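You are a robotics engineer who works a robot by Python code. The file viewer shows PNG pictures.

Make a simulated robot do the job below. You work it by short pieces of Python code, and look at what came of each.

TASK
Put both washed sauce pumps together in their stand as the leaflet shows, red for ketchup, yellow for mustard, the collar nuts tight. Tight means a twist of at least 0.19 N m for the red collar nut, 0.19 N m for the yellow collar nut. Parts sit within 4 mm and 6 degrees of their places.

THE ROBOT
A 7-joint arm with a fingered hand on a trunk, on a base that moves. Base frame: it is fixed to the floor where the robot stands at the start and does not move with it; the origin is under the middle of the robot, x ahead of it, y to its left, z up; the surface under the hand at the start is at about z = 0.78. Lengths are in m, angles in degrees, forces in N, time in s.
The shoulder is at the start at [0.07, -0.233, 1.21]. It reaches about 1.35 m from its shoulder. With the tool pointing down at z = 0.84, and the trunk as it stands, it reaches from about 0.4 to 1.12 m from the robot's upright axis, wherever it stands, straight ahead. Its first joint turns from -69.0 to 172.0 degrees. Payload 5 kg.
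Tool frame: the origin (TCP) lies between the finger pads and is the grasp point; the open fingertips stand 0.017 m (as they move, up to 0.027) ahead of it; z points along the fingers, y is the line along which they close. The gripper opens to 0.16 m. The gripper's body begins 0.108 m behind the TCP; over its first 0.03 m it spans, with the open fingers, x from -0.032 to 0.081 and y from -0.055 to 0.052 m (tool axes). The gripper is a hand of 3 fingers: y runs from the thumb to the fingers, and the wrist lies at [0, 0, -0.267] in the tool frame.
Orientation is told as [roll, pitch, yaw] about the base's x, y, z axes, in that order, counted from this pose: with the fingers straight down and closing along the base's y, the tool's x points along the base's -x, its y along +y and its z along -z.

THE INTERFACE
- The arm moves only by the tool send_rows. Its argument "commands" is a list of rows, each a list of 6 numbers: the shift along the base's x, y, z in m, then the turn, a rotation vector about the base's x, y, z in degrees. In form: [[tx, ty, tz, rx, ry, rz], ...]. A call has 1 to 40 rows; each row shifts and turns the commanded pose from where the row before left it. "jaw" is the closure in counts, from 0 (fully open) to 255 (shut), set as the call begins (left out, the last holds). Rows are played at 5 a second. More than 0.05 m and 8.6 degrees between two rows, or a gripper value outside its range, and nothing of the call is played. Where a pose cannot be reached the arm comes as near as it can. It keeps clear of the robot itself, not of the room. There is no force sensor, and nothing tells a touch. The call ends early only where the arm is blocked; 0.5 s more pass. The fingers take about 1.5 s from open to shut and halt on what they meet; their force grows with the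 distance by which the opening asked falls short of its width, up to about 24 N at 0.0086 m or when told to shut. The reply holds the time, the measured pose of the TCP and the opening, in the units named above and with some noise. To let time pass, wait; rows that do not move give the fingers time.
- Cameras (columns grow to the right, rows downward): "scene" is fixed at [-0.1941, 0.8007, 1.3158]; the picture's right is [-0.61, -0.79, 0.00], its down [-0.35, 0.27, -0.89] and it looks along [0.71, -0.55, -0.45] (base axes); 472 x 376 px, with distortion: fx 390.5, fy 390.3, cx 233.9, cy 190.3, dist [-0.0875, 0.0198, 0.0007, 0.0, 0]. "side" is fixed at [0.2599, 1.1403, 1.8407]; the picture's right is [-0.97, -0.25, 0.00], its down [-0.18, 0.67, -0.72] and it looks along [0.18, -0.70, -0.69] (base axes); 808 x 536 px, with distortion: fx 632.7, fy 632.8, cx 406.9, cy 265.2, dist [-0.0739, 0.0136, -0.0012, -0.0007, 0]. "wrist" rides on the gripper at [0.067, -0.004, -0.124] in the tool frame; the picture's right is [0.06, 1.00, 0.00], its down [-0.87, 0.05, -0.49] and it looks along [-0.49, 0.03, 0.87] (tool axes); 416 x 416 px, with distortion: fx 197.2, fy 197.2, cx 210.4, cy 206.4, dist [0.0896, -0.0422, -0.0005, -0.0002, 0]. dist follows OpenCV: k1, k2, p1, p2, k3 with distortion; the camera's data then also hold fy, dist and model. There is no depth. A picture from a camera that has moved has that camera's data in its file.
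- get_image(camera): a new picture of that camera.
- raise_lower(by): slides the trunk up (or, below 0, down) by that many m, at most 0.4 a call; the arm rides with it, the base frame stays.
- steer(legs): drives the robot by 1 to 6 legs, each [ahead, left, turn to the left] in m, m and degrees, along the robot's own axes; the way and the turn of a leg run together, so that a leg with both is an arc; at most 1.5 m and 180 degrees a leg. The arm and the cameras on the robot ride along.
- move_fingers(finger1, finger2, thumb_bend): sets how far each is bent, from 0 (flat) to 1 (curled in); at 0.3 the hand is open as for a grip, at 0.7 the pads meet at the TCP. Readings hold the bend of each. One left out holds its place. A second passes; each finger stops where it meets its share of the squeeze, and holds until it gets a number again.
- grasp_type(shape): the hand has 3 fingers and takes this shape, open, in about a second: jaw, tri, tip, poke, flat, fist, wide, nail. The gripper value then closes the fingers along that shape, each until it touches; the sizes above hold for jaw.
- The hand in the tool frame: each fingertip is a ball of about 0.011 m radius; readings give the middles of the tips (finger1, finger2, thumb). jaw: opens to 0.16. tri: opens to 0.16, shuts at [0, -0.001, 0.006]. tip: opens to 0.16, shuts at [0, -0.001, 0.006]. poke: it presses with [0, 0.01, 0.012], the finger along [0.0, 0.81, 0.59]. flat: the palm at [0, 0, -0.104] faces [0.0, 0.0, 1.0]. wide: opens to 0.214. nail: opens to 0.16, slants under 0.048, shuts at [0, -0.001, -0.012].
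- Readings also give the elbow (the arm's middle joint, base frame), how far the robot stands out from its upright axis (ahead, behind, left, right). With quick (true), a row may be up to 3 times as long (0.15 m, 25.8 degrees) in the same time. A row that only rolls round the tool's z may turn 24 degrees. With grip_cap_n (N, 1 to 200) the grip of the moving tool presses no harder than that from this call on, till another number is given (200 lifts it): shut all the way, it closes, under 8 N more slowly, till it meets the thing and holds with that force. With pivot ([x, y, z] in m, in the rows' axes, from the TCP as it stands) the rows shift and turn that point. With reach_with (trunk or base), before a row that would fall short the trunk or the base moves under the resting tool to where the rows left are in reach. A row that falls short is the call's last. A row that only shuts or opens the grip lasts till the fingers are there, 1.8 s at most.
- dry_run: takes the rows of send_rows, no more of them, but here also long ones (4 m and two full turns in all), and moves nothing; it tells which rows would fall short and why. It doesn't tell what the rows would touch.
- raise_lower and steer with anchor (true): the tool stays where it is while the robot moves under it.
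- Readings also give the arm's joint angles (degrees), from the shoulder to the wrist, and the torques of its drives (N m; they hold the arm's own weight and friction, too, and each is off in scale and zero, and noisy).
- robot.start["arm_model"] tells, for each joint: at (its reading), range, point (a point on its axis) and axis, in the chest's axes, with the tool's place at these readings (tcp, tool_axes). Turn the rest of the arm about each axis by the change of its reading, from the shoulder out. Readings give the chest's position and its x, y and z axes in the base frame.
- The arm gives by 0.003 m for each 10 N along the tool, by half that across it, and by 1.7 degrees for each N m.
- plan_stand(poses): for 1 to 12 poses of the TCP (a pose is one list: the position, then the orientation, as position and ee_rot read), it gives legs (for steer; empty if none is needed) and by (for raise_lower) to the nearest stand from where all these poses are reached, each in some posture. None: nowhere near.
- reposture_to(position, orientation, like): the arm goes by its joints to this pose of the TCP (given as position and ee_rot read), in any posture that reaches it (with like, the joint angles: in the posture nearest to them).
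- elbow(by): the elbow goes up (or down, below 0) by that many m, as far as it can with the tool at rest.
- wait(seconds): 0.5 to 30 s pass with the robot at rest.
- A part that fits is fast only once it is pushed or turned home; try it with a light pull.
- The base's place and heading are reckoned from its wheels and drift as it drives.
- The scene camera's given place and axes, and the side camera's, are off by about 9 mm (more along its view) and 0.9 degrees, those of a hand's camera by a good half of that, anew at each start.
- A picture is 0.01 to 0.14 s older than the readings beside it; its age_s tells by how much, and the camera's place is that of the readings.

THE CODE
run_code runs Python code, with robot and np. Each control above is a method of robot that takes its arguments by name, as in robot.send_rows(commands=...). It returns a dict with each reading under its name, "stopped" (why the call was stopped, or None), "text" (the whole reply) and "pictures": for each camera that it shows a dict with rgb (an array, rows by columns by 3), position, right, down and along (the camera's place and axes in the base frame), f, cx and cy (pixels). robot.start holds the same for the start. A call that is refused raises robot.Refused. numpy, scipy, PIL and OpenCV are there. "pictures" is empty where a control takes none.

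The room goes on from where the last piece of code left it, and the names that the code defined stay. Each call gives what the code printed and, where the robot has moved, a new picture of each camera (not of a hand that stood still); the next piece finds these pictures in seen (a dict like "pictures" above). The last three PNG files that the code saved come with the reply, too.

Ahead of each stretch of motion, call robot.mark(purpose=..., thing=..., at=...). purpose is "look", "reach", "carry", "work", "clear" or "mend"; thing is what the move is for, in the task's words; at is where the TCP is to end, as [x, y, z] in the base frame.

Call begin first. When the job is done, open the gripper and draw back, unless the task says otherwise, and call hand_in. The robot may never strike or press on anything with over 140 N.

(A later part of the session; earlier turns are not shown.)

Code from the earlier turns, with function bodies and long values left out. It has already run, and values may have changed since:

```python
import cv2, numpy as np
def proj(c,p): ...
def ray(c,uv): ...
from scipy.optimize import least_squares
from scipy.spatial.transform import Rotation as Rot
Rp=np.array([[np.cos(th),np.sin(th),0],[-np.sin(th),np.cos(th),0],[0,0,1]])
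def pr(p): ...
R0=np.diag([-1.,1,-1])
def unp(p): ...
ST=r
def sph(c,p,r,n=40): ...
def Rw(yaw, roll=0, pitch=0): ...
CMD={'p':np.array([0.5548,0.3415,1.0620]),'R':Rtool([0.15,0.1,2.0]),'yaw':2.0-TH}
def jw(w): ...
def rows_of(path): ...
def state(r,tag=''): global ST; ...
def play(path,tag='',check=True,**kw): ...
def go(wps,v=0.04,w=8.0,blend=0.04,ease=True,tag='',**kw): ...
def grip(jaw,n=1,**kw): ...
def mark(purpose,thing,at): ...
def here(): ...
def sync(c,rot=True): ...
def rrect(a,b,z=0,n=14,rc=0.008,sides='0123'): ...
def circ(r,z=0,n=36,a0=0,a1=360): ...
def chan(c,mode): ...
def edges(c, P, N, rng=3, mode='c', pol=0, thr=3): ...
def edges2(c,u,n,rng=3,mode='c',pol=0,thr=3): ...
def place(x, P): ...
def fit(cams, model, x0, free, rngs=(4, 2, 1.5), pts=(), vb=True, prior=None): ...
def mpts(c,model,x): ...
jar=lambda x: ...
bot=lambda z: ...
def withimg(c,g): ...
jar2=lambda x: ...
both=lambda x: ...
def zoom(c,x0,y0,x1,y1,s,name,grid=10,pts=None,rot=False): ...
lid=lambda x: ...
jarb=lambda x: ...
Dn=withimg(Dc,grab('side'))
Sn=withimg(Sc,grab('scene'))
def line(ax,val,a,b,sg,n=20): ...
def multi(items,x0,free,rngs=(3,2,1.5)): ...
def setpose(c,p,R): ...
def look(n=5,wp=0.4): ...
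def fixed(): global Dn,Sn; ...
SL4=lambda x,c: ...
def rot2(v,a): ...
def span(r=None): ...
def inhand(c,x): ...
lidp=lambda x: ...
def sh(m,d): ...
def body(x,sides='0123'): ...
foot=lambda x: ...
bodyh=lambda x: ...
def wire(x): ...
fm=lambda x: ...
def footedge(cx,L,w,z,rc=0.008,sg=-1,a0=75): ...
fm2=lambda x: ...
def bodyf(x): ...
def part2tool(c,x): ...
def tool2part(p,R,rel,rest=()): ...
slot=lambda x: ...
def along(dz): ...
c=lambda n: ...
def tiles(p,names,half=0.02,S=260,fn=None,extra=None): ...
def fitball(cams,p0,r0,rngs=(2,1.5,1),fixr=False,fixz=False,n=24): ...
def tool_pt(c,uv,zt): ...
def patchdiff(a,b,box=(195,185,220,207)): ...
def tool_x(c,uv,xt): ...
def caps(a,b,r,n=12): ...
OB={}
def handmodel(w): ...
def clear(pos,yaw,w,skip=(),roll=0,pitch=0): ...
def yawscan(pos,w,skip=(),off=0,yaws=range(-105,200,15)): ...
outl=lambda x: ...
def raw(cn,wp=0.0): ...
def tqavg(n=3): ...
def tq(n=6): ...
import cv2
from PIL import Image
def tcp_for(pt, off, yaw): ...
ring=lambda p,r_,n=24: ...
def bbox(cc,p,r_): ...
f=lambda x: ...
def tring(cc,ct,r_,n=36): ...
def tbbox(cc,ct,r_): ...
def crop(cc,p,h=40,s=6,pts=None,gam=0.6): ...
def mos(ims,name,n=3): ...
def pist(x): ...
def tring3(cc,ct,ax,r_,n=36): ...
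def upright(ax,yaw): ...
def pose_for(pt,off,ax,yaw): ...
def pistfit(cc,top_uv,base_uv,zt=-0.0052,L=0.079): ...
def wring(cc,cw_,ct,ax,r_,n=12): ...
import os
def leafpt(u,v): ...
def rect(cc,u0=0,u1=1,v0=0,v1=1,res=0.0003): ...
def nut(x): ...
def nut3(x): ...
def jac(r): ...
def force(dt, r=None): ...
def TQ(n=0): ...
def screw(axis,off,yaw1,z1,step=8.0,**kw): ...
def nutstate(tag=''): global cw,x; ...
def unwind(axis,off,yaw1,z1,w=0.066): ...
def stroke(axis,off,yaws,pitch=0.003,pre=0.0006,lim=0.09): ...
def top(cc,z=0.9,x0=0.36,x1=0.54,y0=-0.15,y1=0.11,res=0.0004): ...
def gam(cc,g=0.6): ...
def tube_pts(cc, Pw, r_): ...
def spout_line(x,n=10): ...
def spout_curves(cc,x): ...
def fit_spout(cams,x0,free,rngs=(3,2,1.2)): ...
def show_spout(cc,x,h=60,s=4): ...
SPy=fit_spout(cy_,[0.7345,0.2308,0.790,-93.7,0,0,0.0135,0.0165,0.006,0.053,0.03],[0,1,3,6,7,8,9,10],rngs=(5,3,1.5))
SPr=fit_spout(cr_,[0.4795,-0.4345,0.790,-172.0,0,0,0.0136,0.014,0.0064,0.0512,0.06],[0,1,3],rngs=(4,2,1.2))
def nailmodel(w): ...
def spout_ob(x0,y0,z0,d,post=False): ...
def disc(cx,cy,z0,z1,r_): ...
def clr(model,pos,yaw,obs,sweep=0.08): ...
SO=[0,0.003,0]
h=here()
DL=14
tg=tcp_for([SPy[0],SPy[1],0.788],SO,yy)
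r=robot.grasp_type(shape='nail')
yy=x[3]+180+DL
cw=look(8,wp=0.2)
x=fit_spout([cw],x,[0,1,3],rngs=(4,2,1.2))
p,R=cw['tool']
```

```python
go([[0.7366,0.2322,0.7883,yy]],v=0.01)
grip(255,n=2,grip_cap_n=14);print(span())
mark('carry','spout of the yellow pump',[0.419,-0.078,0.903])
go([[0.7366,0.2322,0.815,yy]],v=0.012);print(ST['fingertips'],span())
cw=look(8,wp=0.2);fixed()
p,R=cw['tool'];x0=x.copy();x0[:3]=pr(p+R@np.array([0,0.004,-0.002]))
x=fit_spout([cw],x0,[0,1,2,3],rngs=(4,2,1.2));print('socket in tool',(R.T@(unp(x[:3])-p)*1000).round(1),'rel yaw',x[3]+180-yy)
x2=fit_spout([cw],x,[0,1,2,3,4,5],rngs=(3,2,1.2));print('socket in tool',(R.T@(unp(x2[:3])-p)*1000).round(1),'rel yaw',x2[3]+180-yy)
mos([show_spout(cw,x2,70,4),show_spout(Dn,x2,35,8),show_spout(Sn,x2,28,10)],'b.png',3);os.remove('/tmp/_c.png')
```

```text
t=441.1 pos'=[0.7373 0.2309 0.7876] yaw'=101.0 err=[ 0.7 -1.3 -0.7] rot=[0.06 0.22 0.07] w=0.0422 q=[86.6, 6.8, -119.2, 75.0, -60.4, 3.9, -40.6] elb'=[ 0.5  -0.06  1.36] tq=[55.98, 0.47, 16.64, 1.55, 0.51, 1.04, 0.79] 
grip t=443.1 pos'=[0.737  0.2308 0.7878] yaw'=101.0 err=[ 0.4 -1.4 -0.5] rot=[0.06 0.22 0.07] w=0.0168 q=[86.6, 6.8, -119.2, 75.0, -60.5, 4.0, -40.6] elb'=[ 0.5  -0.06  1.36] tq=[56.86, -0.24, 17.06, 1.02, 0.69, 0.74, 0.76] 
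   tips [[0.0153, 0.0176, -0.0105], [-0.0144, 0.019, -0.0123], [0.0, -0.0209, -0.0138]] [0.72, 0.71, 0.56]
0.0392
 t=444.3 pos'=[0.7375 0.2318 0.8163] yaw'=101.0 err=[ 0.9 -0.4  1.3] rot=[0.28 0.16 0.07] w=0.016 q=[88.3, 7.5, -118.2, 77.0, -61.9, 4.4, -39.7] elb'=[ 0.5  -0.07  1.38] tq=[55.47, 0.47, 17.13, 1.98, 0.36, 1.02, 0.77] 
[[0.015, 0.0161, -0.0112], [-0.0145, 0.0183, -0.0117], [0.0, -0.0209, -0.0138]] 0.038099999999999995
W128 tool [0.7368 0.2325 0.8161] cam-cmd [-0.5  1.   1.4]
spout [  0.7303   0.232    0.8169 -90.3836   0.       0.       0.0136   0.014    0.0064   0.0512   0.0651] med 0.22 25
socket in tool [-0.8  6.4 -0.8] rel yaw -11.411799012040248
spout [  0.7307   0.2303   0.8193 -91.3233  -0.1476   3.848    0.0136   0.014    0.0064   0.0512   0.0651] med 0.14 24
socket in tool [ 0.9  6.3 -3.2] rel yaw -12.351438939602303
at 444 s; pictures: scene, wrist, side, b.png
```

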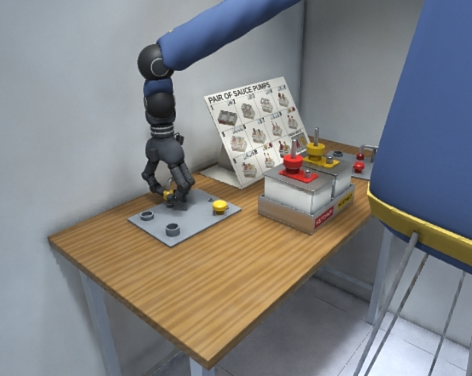

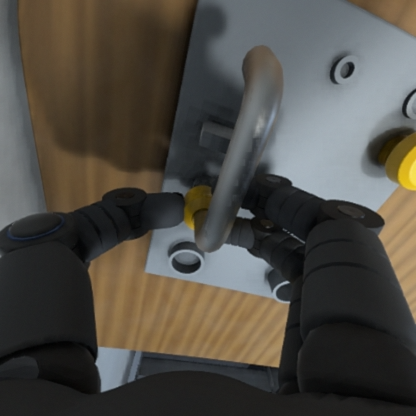

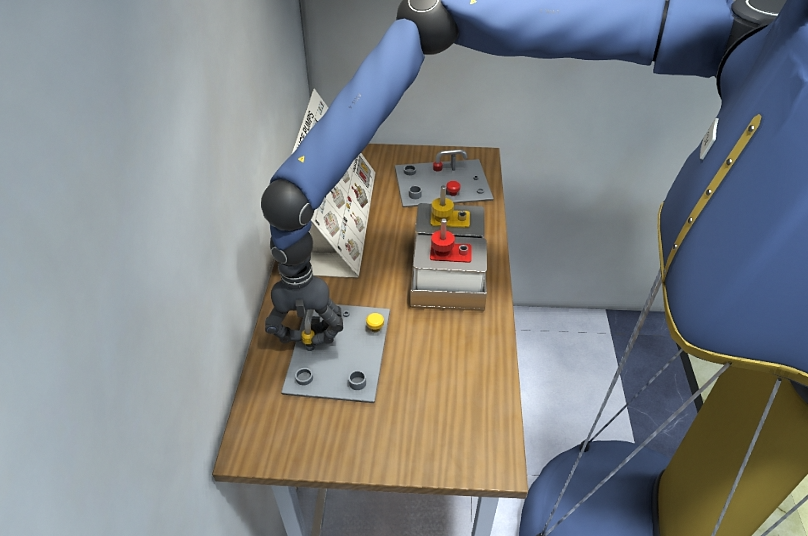

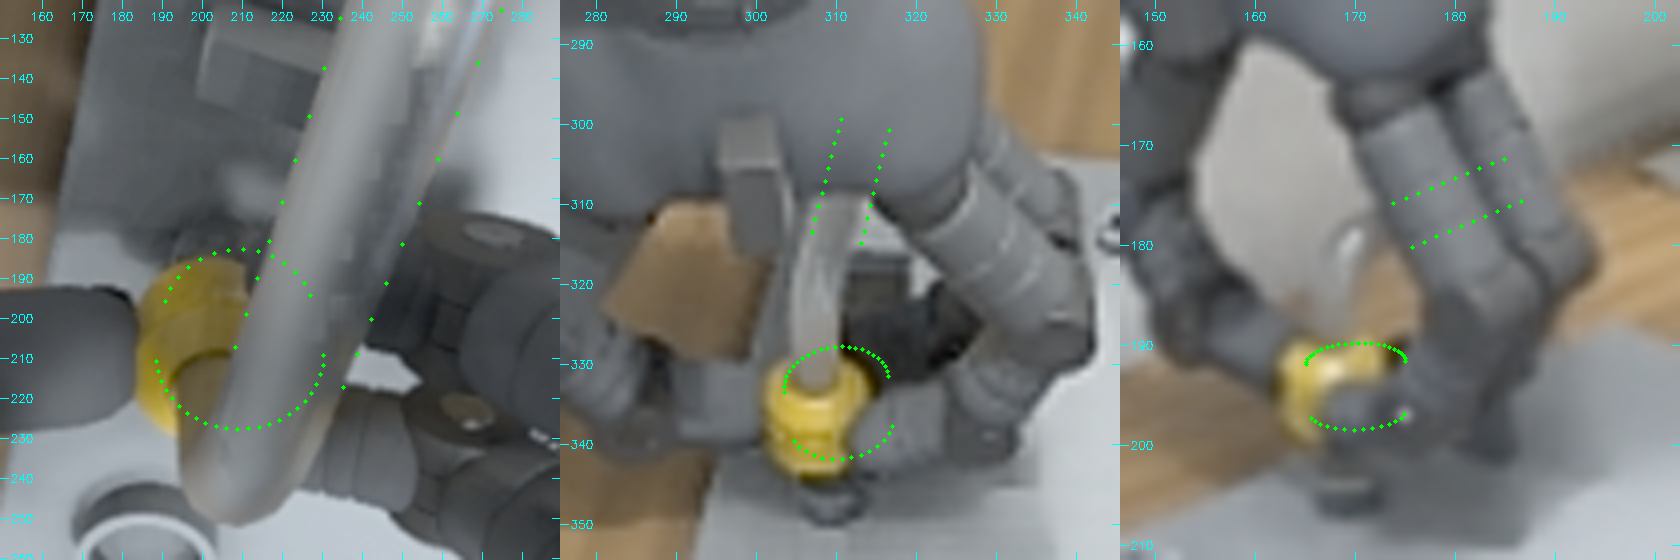

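```python
# shape: x[6]=socket r, x[7]=socket h, x[8]=tube r, x[9]=run height, x[10]=bend radius, x[11]=end of run, x[12]=far bend radius, x[13]=slope
def centre(x):
    H,rb,Le,r2,sl=x[9:14];a1=np.pi/2-sl
    P1=[(0,z) for z in np.linspace(0.022,H-rb,5)[:-1]]
    P2=[(rb-rb*np.cos(t),H-rb+rb*np.sin(t)) for t in np.linspace(0,a1,7)]
    e=np.array(P2[-1]);d=np.array([np.cos(sl),np.sin(sl)]);Lr=(Le-e[0])/d[0]
    P3=[tuple(e+d*s) for s in np.linspace(0,Lr,12)[1:]]
    e2=np.array(P3[-1]);n=np.array([d[1],-d[0]]);cc_=e2+n*r2
    P4=[tuple(cc_-n*r2*np.cos(t)+d*r2*np.sin(t)) for t in np.linspace(0,np.radians(62),6)[1:]]
    Pq=np.array(P1+P2+P3+P4);return np.c_[Pq[:,0],0*Pq[:,0],Pq[:,1]]
def spout_curves(cc,x):
    L,R=place(x,centre(x));out=[tube_pts(cc,L,x[8])]
    o=(cc['position']-unp(x[:3]))@R;a0=np.degrees(np.arctan2(o[1],o[0]))
    Pt,Nt=circ(x[6],x[7],24,a0+90,a0+270);Pw,_=place(x,Pt);out.append((Pw,Nt@R.T))
    Pt,Nt=circ(x[6],0,16,a0-85,a0+85);Pw,_=place(x,Pt);out.append((Pw,Nt@R.T))
    return out
def visible(cc,x,Pw):
    # hide points that lie behind the tube
    L,_=place(x,centre(x));L=np.vstack([L,(L[1:]+L[:-1])/2]);o=cc['position'];D_=Pw-o;dn=np.linalg.norm(D_,axis=1);U=D_/dn[:,None]
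    t=(L-o)@U.T;dist=np.sqrt(np.maximum(((L-o)**2).sum(1)[:,None]-t**2,0))
    return ~((dist<x[8]*0.93)&(t<dn[None]-0.004)).any(0)
def fit_spout(cams,x0,free,rngs=(3,2,1.2),prior=None):
    x=np.array(x0,float)
    for rng in rngs:
        E=[]
        for cc in cams:
            for j,(Pw,N) in enumerate(spout_curves(cc,x)):
                e,n,ok=edges(cc,Pw,N,rng if cc['rgb'].shape[0]==416 else min(rng,1.5),'c',0);ok=ok&visible(cc,x,Pw)
                if j>0:
                    q=np.clip((e-1.5*n).round().astype(int),0,[cc['rgb'].shape[1]-1,cc['rgb'].shape[0]-1]);col=cc['rgb'][q[:,1],q[:,0]].astype(float)
                    ok=ok&((col[:,0]-col[:,2])>0.3*col[:,0])
                E.append((cc,j,e,n,ok))
        def res(y):
            z=x.copy();z[free]=y;cv={id(cc):spout_curves(cc,z) for cc in cams}
            return np.concatenate([(((proj(cc,cv[id(cc)][j][0])-e)*n).sum(1))[ok] for cc,j,e,n,ok in E]+([np.array(prior(z))] if prior else []))
        s=least_squares(res,x[free],loss='cauchy',f_scale=0.6,x_scale='jac');x[free]=s.x
    print('spout',x.round(4),'med',np.median(np.abs(s.fun)).round(2),len(s.fun));return x
def show_spout(cc,x,h=60,s=4):
    pts=np.vstack([proj(cc,a_[visible(cc,x,a_)]) for a_,_ in spout_curves(cc,x)]);return crop(cc,pr(place(x,np.array([[0.03,0,0.035]]))[0][0]),h=h,s=s,pts=pts)
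cy_=[c(k) for k in ('W84','W85','W95','W96','W126','W127')]
SH=fit_spout(cy_,[0.7335,0.2318,0.790,-92.7,0,0,0.0136,0.014,0.0064,0.050,0.014,0.066,0.014,0.03],[0,1,3,6,7,8,9,10,11,12,13],rngs=(5,3,2,1.5))
mos([show_spout(cc,SH,110,2.5 if False else 3) for cc in cy_],'a.png',3);os.remove('/tmp/_c.png')
```

```text
spout [  0.7335   0.232    0.79   -92.5223   0.       0.       0.0139   0.0112   0.0065   0.0498   0.016    0.0544   0.0312   0.057 ] med 0.35 366
at 444 s; pictures: a.png
```

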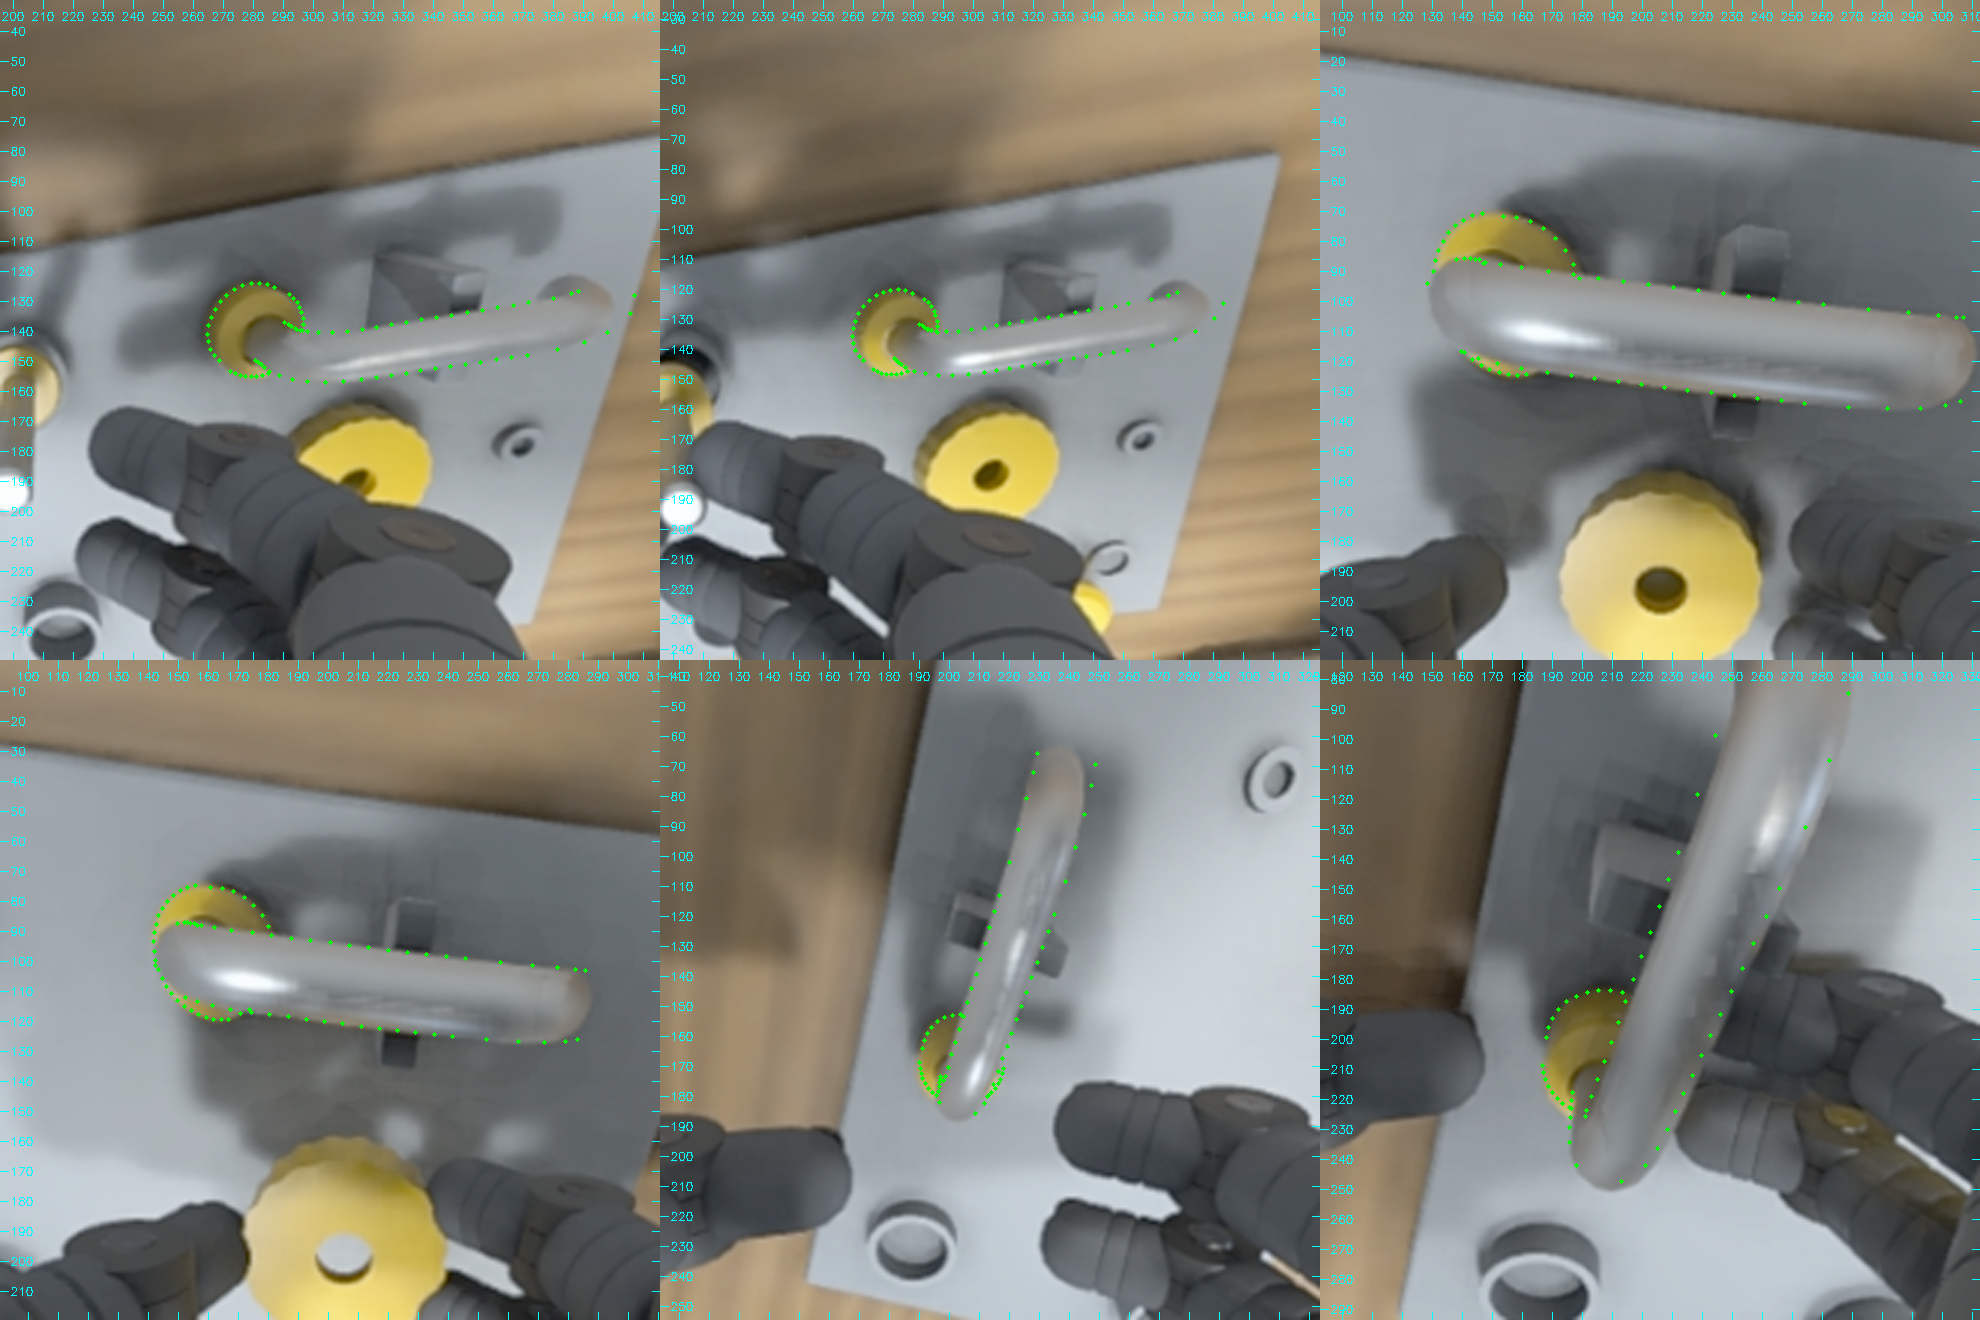

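```python
SHP=[0.0137,0.013,0.0063,0.0500,0.016,0.066,0.014,0.045]
def cl_dense(x):
    L=centre(x);d=L[-1]-L[-2];d/=np.linalg.norm(d);L=np.vstack([L,L[-1]+d*0.006,L[-1]+d*0.012])
    s=np.r_[0,np.cumsum(np.linalg.norm(np.diff(L,axis=0),axis=1))];u=np.arange(0,s[-1],0.0004)
    return np.array([np.interp(u,s,L[:,k]) for k in range(3)]).T
def outline(cc,x,step=5):
    L,_=place(x,cl_dense(x));m=np.zeros((416*4,416*4),np.uint8)
    for Pq in L[::2]: cv2.fillConvexPoly(m,np.round((sph(cc,Pq,x[8],24)+0.5)*4-0.5).astype(np.int32),255)
    ct=max(cv2.findContours(m,cv2.RETR_EXTERNAL,cv2.CHAIN_APPROX_NONE)[0],key=len)[:,0].astype(float)
    tg_=np.roll(ct,-10,0)-np.roll(ct,10,0);n=np.c_[-tg_[:,1],tg_[:,0]];n/=np.linalg.norm(n,axis=1,keepdims=True)+1e-9
    return ((ct+0.5)/4-0.5)[::step*4],n[::step*4]
def tubedist(cc,x,e):
    L,_=place(x,cl_dense(x));U=ray(cc,e);U=U/np.linalg.norm(U,axis=1,keepdims=True);D_=L-cc['position'];t=D_@U.T
    d=np.sqrt(np.maximum((D_**2).sum(1)[:,None]-t**2,0));i=d.argmin(0);k=np.arange(len(e))
    return (d[i,k]-x[8])/t[i,k]*200,i
def fit_spout2(cams,x0,free,rngs=(4,2.5,1.5),prior=None,vb=True):
    x=np.array(x0,float)
    for rng in rngs:
        E=[];S_=[]
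        for cc in cams:
            if cc['rgb'].shape[0]==416:
                u,n=outline(cc,x,4);e,n,ok=edges2(cc,u,n,rng,'c',0,2.0);ok&=tubedist(cc,x,u)[1]>25;E.append((cc,e[ok]))
            for j,(Pw,N) in enumerate(spout_curves(cc,x)):
                if j==0 and cc['rgb'].shape[0]==416: continue
                e,n,ok=edges(cc,Pw,N,rng if cc['rgb'].shape[0]==416 else min(rng,1.5),'c',0);ok=ok&visible(cc,x,Pw)
                if j>0:
                    q=np.clip((e-1.5*n).round().astype(int),0,[cc['rgb'].shape[1]-1,cc['rgb'].shape[0]-1]);col=cc['rgb'][q[:,1],q[:,0]].astype(float)
                    ok=ok&((col[:,0]-col[:,2])>0.3*col[:,0])
                S_.append((cc,j,e,n,ok))
        def res(y):
            z=x.copy();z[free]=y;cv={id(cc):spout_curves(cc,z) for cc in cams}
            return np.concatenate([tubedist(cc,z,e)[0] for cc,e in E]+[1.5*(((proj(cc,cv[id(cc)][j][0])-e)*n).sum(1))[ok] for cc,j,e,n,ok in S_]+([np.array(prior(z))] if prior else []))
        s=least_squares(res,x[free],loss='cauchy',f_scale=0.7,x_scale='jac',diff_step=None);x[free]=s.x
    if vb: print('spout',x.round(4),'med',np.median(np.abs(s.fun)).round(2),len(s.fun))
    return x
def show2(cc,x,box=(160,30,300,270),s=4):
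    pts=np.vstack([outline(cc,x,4)[0]]+[proj(cc,a_[visible(cc,x,a_)]) for a_,_ in spout_curves(cc,x)[1:]])
    zoom(gam(cc),*box,s,'/tmp/_c.png',pts=pts);im=np.array(Image.open('/tmp/_c.png').convert('RGB'));os.remove('/tmp/_c.png');return im
SH=fit_spout2([c(k) for k in ('W84','W85','W95','W96','W126')],np.r_[0.7335,0.2319,0.79,-92.6,0,0,SHP],[0,1,3,8,9,10,11,12,13],rngs=(5,3,1.5))
c127=c('W127');xa=fit_spout2([c127],SH,[0,1,2,3],rngs=(5,3,1.5));xa2=fit_spout2([c127],xa,[0,1,2,3,4,5],rngs=(2.5,1.5))
p,R=cw['tool'];x0=xa2.copy();x0[:3]=pr(p+R@np.array([0,0.002,-0.002]));x0[3]-=-1.3;x0[4]+=3.6
xb=fit_spout2([cw],x0,[0,1,2,3,4,5],rngs=(5,3,1.5));print('socket in tool',(R.T@(unp(xb[:3])-p)*1000).round(1))
mos([show2(c127,xa2),show2(cw,xb),show2(c('W95'),SH,(120,20,260,260)),show2(c('W84'),SH,(260,40,400,280))],'a.png',4)
```

```text
spout [  0.7336   0.2316   0.79   -92.6606   0.       0.       0.0137   0.013    0.0065   0.0501   0.0168   0.0632   0.0081   0.0263] med 0.29 430
spout [  0.7331   0.2326   0.7909 -93.0139   0.       0.       0.0137   0.013    0.0065   0.0501   0.0168   0.0632   0.0081   0.0263] med 0.23 101
spout [  0.7332   0.2329   0.7908 -92.9974   0.1329   0.2774   0.0137   0.013    0.0065   0.0501   0.0168   0.0632   0.0081   0.0263] med 0.16 104
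spout [  0.7359   0.2337   0.8193 -91.3474   5.7155   3.5942   0.0137   0.013    0.0065   0.0501   0.0168   0.0632   0.0081   0.0263] med 0.29 98
socket in tool [-1.4  0.6 -3.2]
at 444 s; pictures: none, as the robot has not moved
```

```python
def show2(cc,x,box=(160,30,300,270),s=4):
    pts=np.vstack([outline(cc,x,4)[0]]+[proj(cc,a_[visible(cc,x,a_)]) for a_,_ in spout_curves(cc,x)[1:]])
    zoom(gam(cc),*box,s,'/tmp/_c.png',pts=pts);return np.array(Image.open('/tmp/_c.png').convert('RGB'))
mos([show2(c127,xa2),show2(cw,xb),show_spout(Dn,xb,35,8)[:560,:560].repeat(2,0)[:960]],'e.png',3);os.remove('/tmp/_c.png')
print(os.getcwd(),os.path.getsize('e.png'),os.path.getsize('a.png'))
```

```text
/workdir/runs/start0 791175 1252338
at 444 s; pictures: e.png
```

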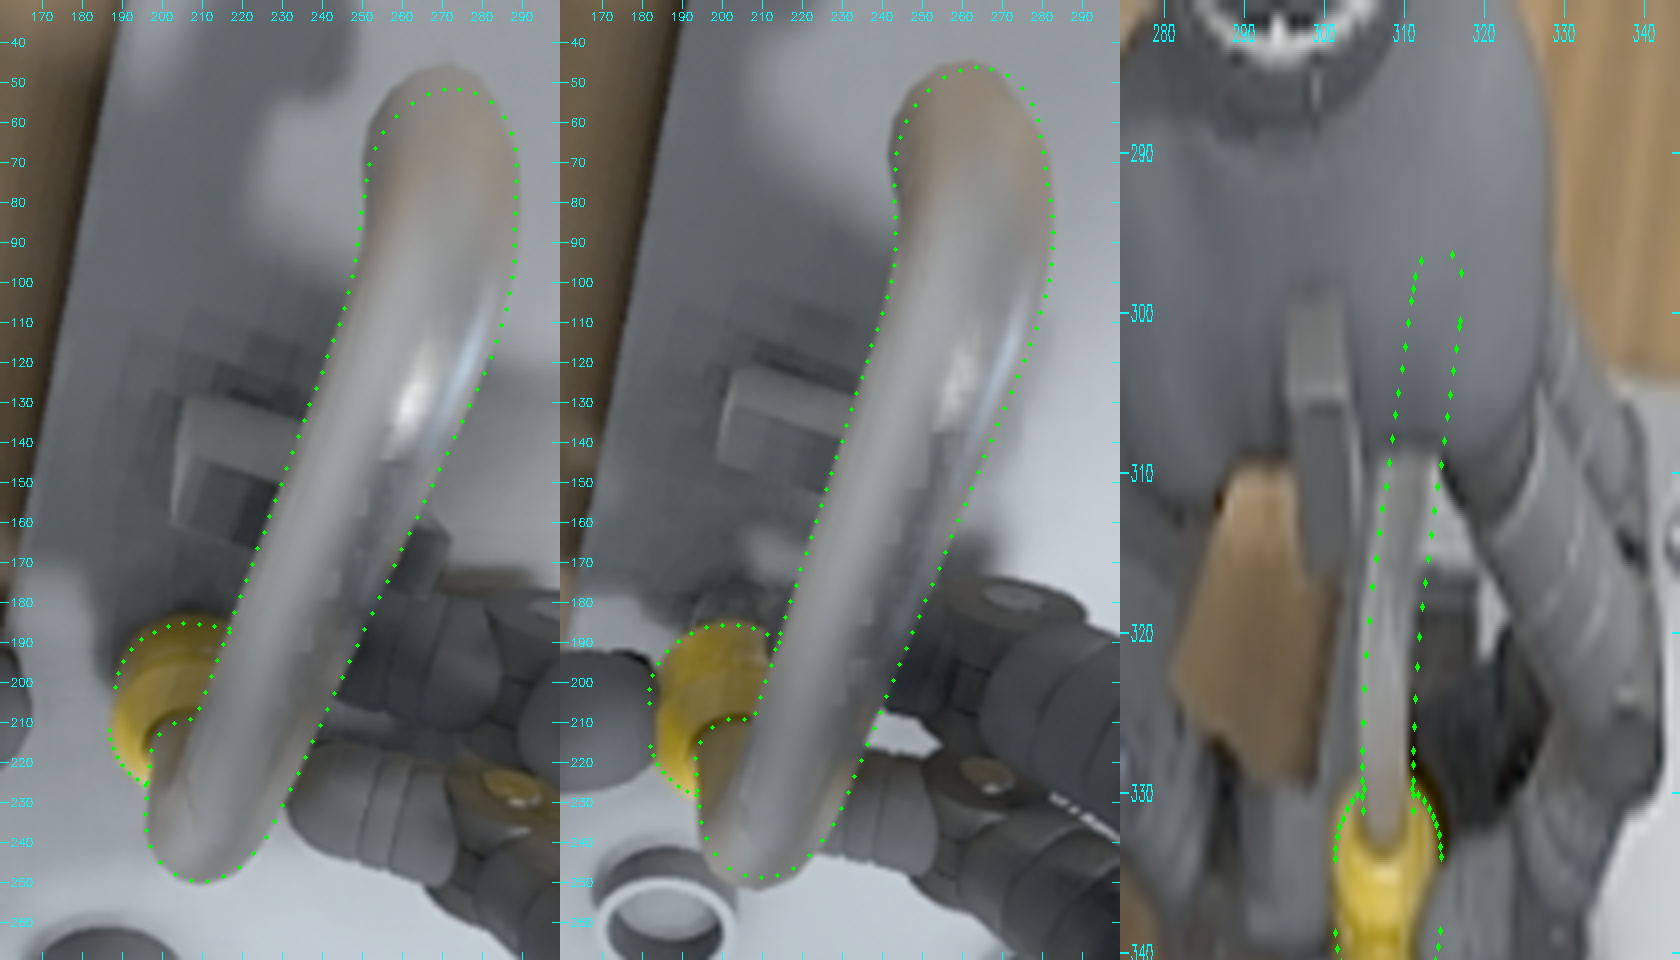

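```python
x0=xa.copy();x0[1]-=0.0008;x0[11]=0.0660;x0[12]=0.009
xa=fit_spout2([c127],x0,[0,1,2,3,11,12],rngs=(4,2.5,1.5))
x0=xa.copy();x0[:3]=pr(p+R@np.array([0,0.002,-0.002]));x0[3]+=1.3;x0[4]+=4
xb=fit_spout2([cw],x0,[0,1,2,3,4,5],rngs=(4,2.5,1.5));print('socket in tool',(R.T@(unp(xb[:3])-p)*1000).round(1))
mos([show2(c127,xa),show2(cw,xb)],'e.png',2);os.remove('/tmp/_c.png')
```

```text
spout [  0.7332   0.2314   0.7909 -93.1358   0.       0.       0.0137   0.013    0.0065   0.0501   0.0168   0.06     0.0122   0.0263] med 0.24 102
spout [  0.7358   0.2331   0.8202 -91.7325   5.1802   3.9623   0.0137   0.013    0.0065   0.0501   0.0168   0.06     0.0122   0.0263] med 0.25 99
socket in tool [-0.9  0.8 -4.1]
at 444 s; pictures: e.png
```

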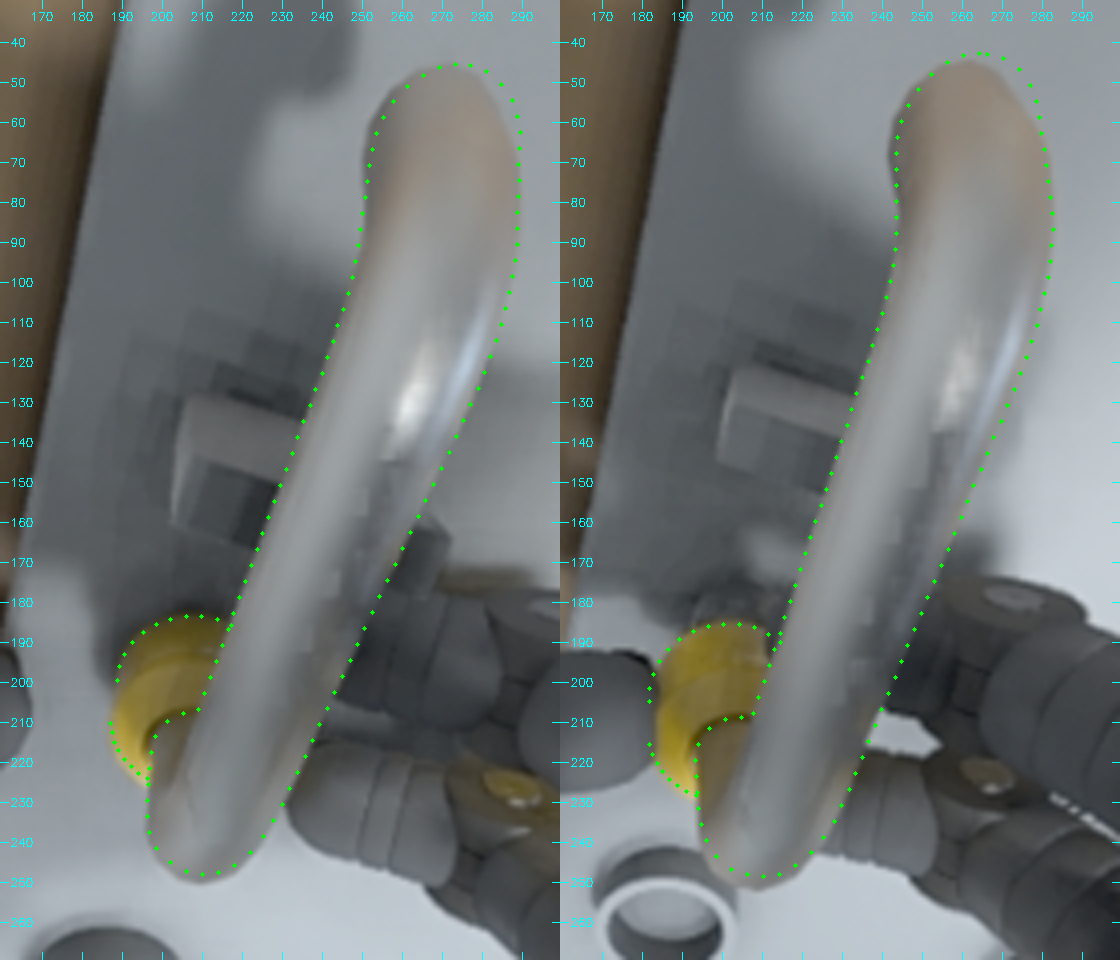

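```python
x0=xb.copy();x0[5]=0;x0[2]=pr(p)[2]+0.0028;x0[0]-=0.0005;x0[1]-=0.0012
xb=fit_spout2([cw],x0,[0,1,3,4],rngs=(3,2,1.5));print('socket in tool',(R.T@(unp(xb[:3])-p)*1000).round(1))
def inhand_of(cc,x):
    p,R=cc['tool'];Rpart=place(x,np.zeros((1,3)))[1];return R.T@(unp(x[:3])-p),R.T@Rpart
def pose_part(pt,dirdeg,IH):
    # tool pose (x',y',z,yaw,roll,pitch) that puts the part upright at pt, pointing along dirdeg
    Rt=Rot.from_euler('z',dirdeg,degrees=True).as_matrix()@IH[1].T
    ro,pi,ya=Rot.from_matrix(Rt@np.linalg.inv(R0)).as_euler('xyz',degrees=True)
    return np.r_[np.array(pt)-Rt@IH[0],ya,ro,pi]
def part_of(cc,IH,shape):
    p,R=cc['tool'];e=Rot.from_matrix(Rp@R@IH[1]).as_euler('xyz',degrees=True)
    return np.r_[pr(p+R@IH[0]),e[2],e[0],e[1],shape[6:]]
IH=inhand_of(cw,xb)
# outlets as they stand now
def outl(x): return [(*circ(0.0098,0,28),'c',0),(*circ(0.0073,0,24),'c',0)]
OY=fit([c(k) for k in ('W123','W124','W125','W121','W119')],outl,[0.419,-0.0745,0.9172,0,0,0],[0,1,2],rngs=(4,2,1.2))
OY2=fit([c(k) for k in ('W123','W124','W125','W121','W119')],outl,[0.419,-0.0745,0.9172,0,0,0],[0,1],rngs=(4,2,1.2))
P=pose_part([OY2[0],OY2[1],0.917+0.008],179.5,IH);print(P)
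mos([crop(c(k),OY2[:3],h=30,s=8,pts=proj(c(k),ring(OY2[:3],0.0098,24))) for k in ('W123','W125','W121')],'a.png',3);os.remove('/tmp/_c.png')
```

```text
spout [  0.735    0.2328   0.8189 -91.6259   4.0213   0.       0.0137   0.013    0.0065   0.0501   0.0168   0.06     0.0122   0.0263] med 0.46 100
socket in tool [-0.6  1.7 -2.8]
fit [ 0.4185 -0.0748  0.9196  0.      0.      0.    ] med 0.43 n 193 in 142
fit [ 0.4172 -0.0759  0.9172  0.      0.      0.    ] med 0.54 n 169 in 107
[ 0.41695485 -0.07743972  0.92205222 12.21497518  4.05658438 -1.04803227]
at 444 s; pictures: a.png
```

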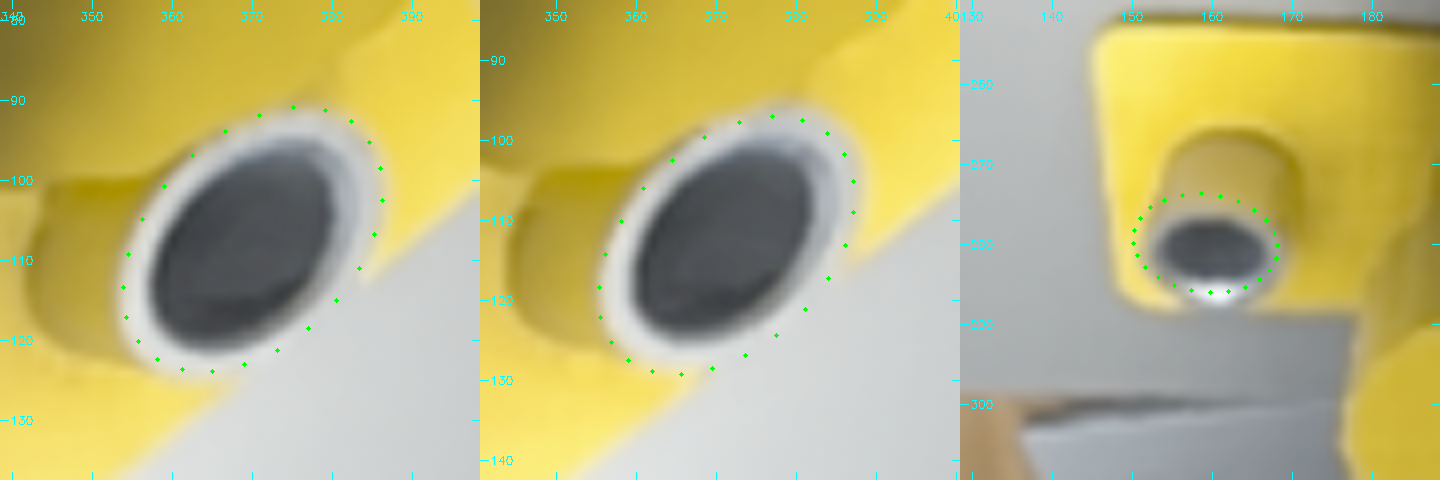

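```python
P=pose_part([0.4187,-0.0749,0.9175+0.035],179.5,IH);print(P)
go([[0.7366,0.2322,0.875,yy],[0.60,0.10,1.03,60,P[4]*0.5,P[5]*0.5],[P[0]+0.01,P[1]+0.01,1.03,P[3]+2,P[4],P[5]],[P[0],P[1],0.995,*P[3:]],P],v=0.04,blend=0.04);print(ST['fingertips'],span())
cw=look(8,wp=0.2);fixed()
xs=part_of(cw,IH,xb);print(xs.round(4))
xs2=fit_spout2([cw],xs,[0,1,3,4],rngs=(2.5,1.5))
cm=dict(cw);u=outline(cw,xs2,1)[0];m=np.full((416,416),255,np.uint8);cv2.fillPoly(m,[u.round().astype(np.int32)],0);cv2.circle(m,(203,205),24,0,-1);cm['mask']=cv2.erode(m,np.ones((3,3),np.uint8))>0
O=fit([cm],outl,[0.4187,-0.0749,0.9175,0,0,0],[0,1],rngs=(3,2,1.2))
zoom(gam(cw,0.8),165,140,255,240,10,'b.png',pts=np.vstack([proj(cw,ring(O[:3],0.0098,24)),outline(cw,xs2,4)[0]]+[proj(cw,a_[visible(cw,xs2,a_)]) for a_,_ in spout_curves(cw,xs2)[1:]]))
mos([show_spout(Dn,xs2,35,9),show_spout(Sn,xs2,35,9)],'a.png',2);os.remove('/tmp/_c.png')
```

```text
[ 0.41843357 -0.07644458  0.94955222 12.21497518  4.05658438 -1.04803227]
 t=448.7 pos'=[ 0.4199 -0.0775  0.9485] yaw'=12.2 err=[ 1.5 -1.1 -1.1] rot=[-0.01  0.25 -0.11] w=0.015 q=[99.5, 57.7, -117.6, 128.8, -68.0, -6.2, 46.6] elb'=[ 0.2  -0.44  1.45] tq=[34.86, -3.6, 16.71, 5.72, 0.59, 1.06, 0.79] 
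[[0.015, 0.0161, -0.0112], [-0.0145, 0.0183, -0.0117], [0.0, -0.0209, -0.0138]] 0.038099999999999995
W129 tool [ 0.4191 -0.0776  0.9489] cam-cmd [ 0.2 -1.7 -0.6]
[  0.4194  -0.076    0.9519 179.3954  -0.0096  -0.2011   0.0137   0.013    0.0065   0.0501   0.0168   0.06     0.0122   0.0263]
spout [  0.4193  -0.0764   0.9519 179.2082   0.3534  -0.2011   0.0137   0.013    0.0065   0.0501   0.0168   0.06     0.0122   0.0263] med 0.47 96
fit [ 0.4206 -0.0754  0.9175  0.      0.      0.    ] med 0.18 n 20 in 18
at 449 s; pictures: scene, wrist, side, b.png, a.png
```

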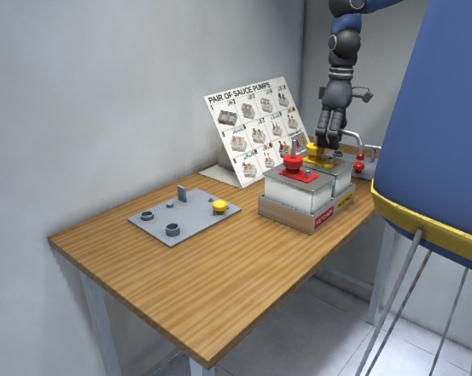

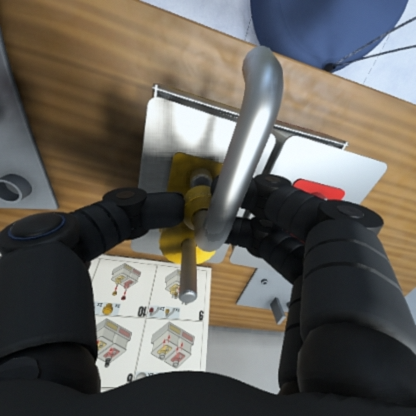

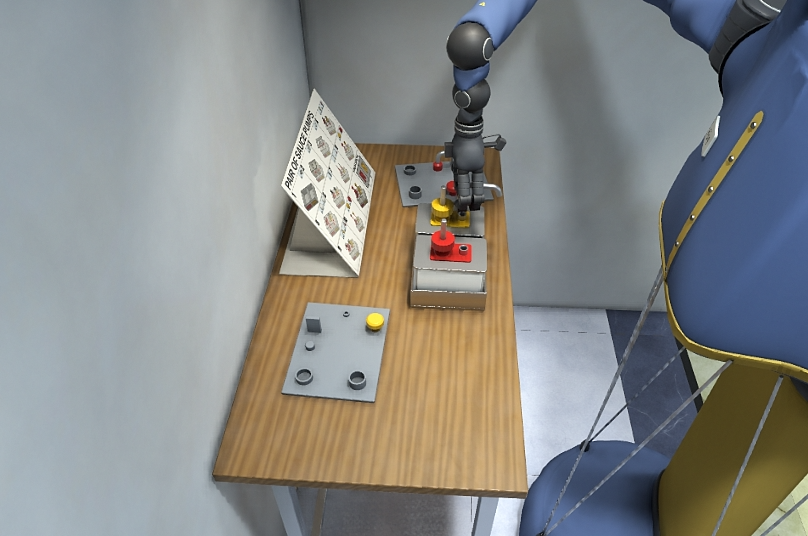

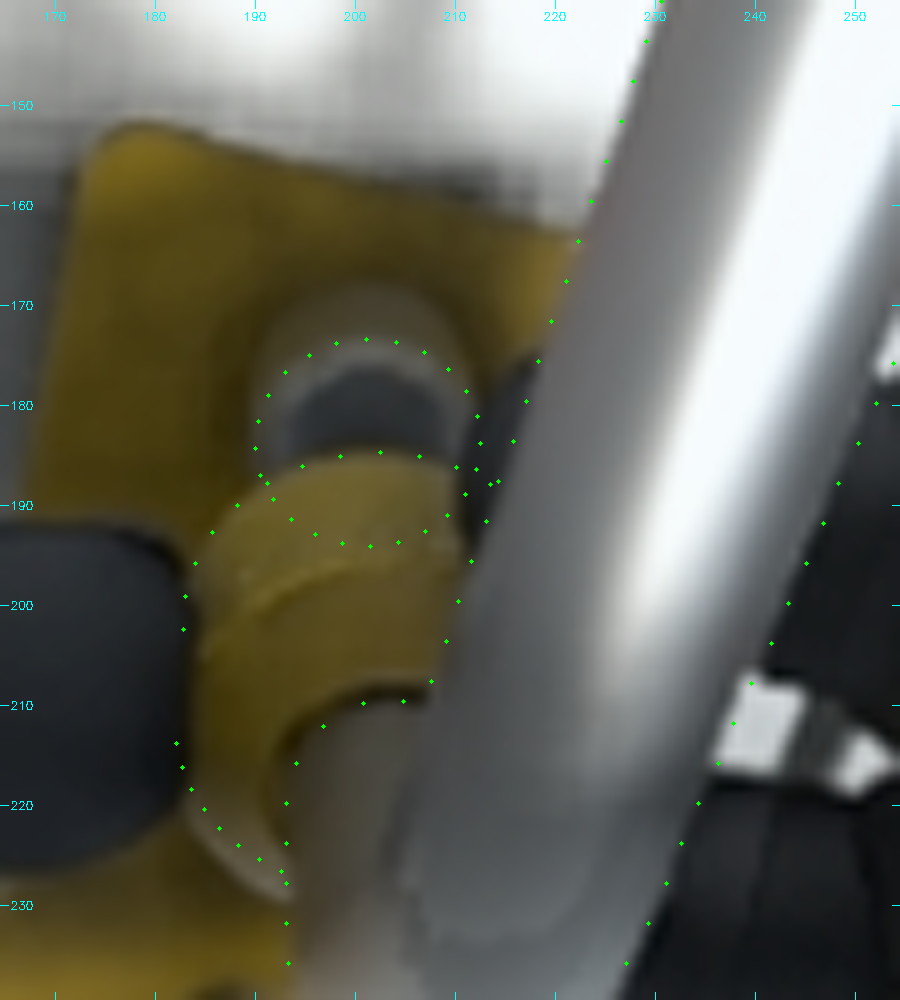

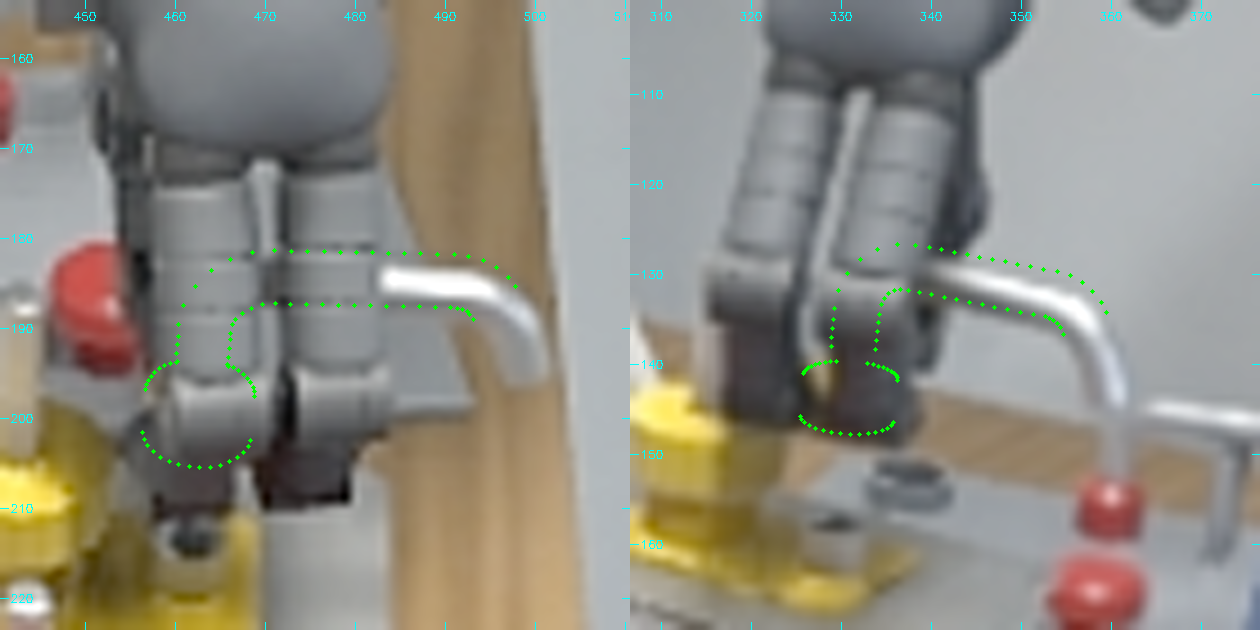

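```python
Q=P.copy();Q[0]+=0.0012;Q[1]+=0.0006
zb=lambda z:np.r_[Q[:2],z-0.9525+P[2],Q[3:]]   # pose for a socket-bottom height z
go([zb(0.945),zb(0.921)],v=0.012,blend=0.002);T0=TQ(1)
for z in (0.918,0.9155,0.913,0.9105,0.908):
    go([zb(z)],v=0.006);F=force(TQ()-T0);print('   z',z,'F',F.round(2),ST['fingertips'])
    if F[2]<-3.0: break
cw=look(8,wp=0.2);fixed()
xs=part_of(cw,IH,xb);print(xs.round(4))
xs2=fit_spout2([cw],xs,[0,1,3,4],rngs=(2.5,1.5))
zoom(gam(cw,0.8),150,140,270,270,8,'b.png',pts=np.vstack([outline(cw,xs,4)[0]]+[proj(cw,a_[visible(cw,xs,a_)]) for a_,_ in spout_curves(cw,xs)[1:]]))
mos([show_spout(Dn,xs2,35,9),show_spout(Sn,xs2,35,9)],'a.png',2);os.remove('/tmp/_c.png')
```

```text
t=450.0 pos'=[ 0.4187 -0.0758  0.918 ] yaw'=12.2 err=[-0.9  0.  -0.1] rot=[-0.01  0.25 -0.11] w=0.0149 q=[96.4, 56.9, -118.0, 127.2, -66.2, -8.6, 45.3] elb'=[ 0.21 -0.44  1.43] tq=[35.31, -2.08, 16.65, 6.52, 0.8, 0.93, 0.76] 
 t=451.2 pos'=[ 0.4184 -0.0761  0.9176] yaw'=12.2 err=[-1.2 -0.2  2.5] rot=[ 0.21  0.2  -0.11] w=0.0151 q=[96.2, 56.9, -118.0, 127.0, -66.1, -8.6, 45.1] elb'=[ 0.21 -0.44  1.43] tq=[34.37, -2.92, 15.94, 4.4, 1.01, 0.48, 0.8] 
   z 0.918 F [ 2.08  0.06 -4.45 -0.02] [[0.0154, 0.0164, -0.0115], [-0.0145, 0.0183, -0.0117], [0.0, -0.0209, -0.0138]]
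W130 tool [ 0.4192 -0.0764  0.9165] cam-cmd [ 0.2 -1.2  1.2]
[  0.4195  -0.0749   0.9195 179.3725  -0.1442  -0.1822   0.0137   0.013    0.0065   0.0501   0.0168   0.06     0.0122   0.0263]
spout [  0.4197  -0.0756   0.9195 179.1932   0.8752  -0.1822   0.0137   0.013    0.0065   0.0501   0.0168   0.06     0.0122   0.0263] med 0.39 89
at 451 s; pictures: scene, wrist, side, b.png, a.png
```

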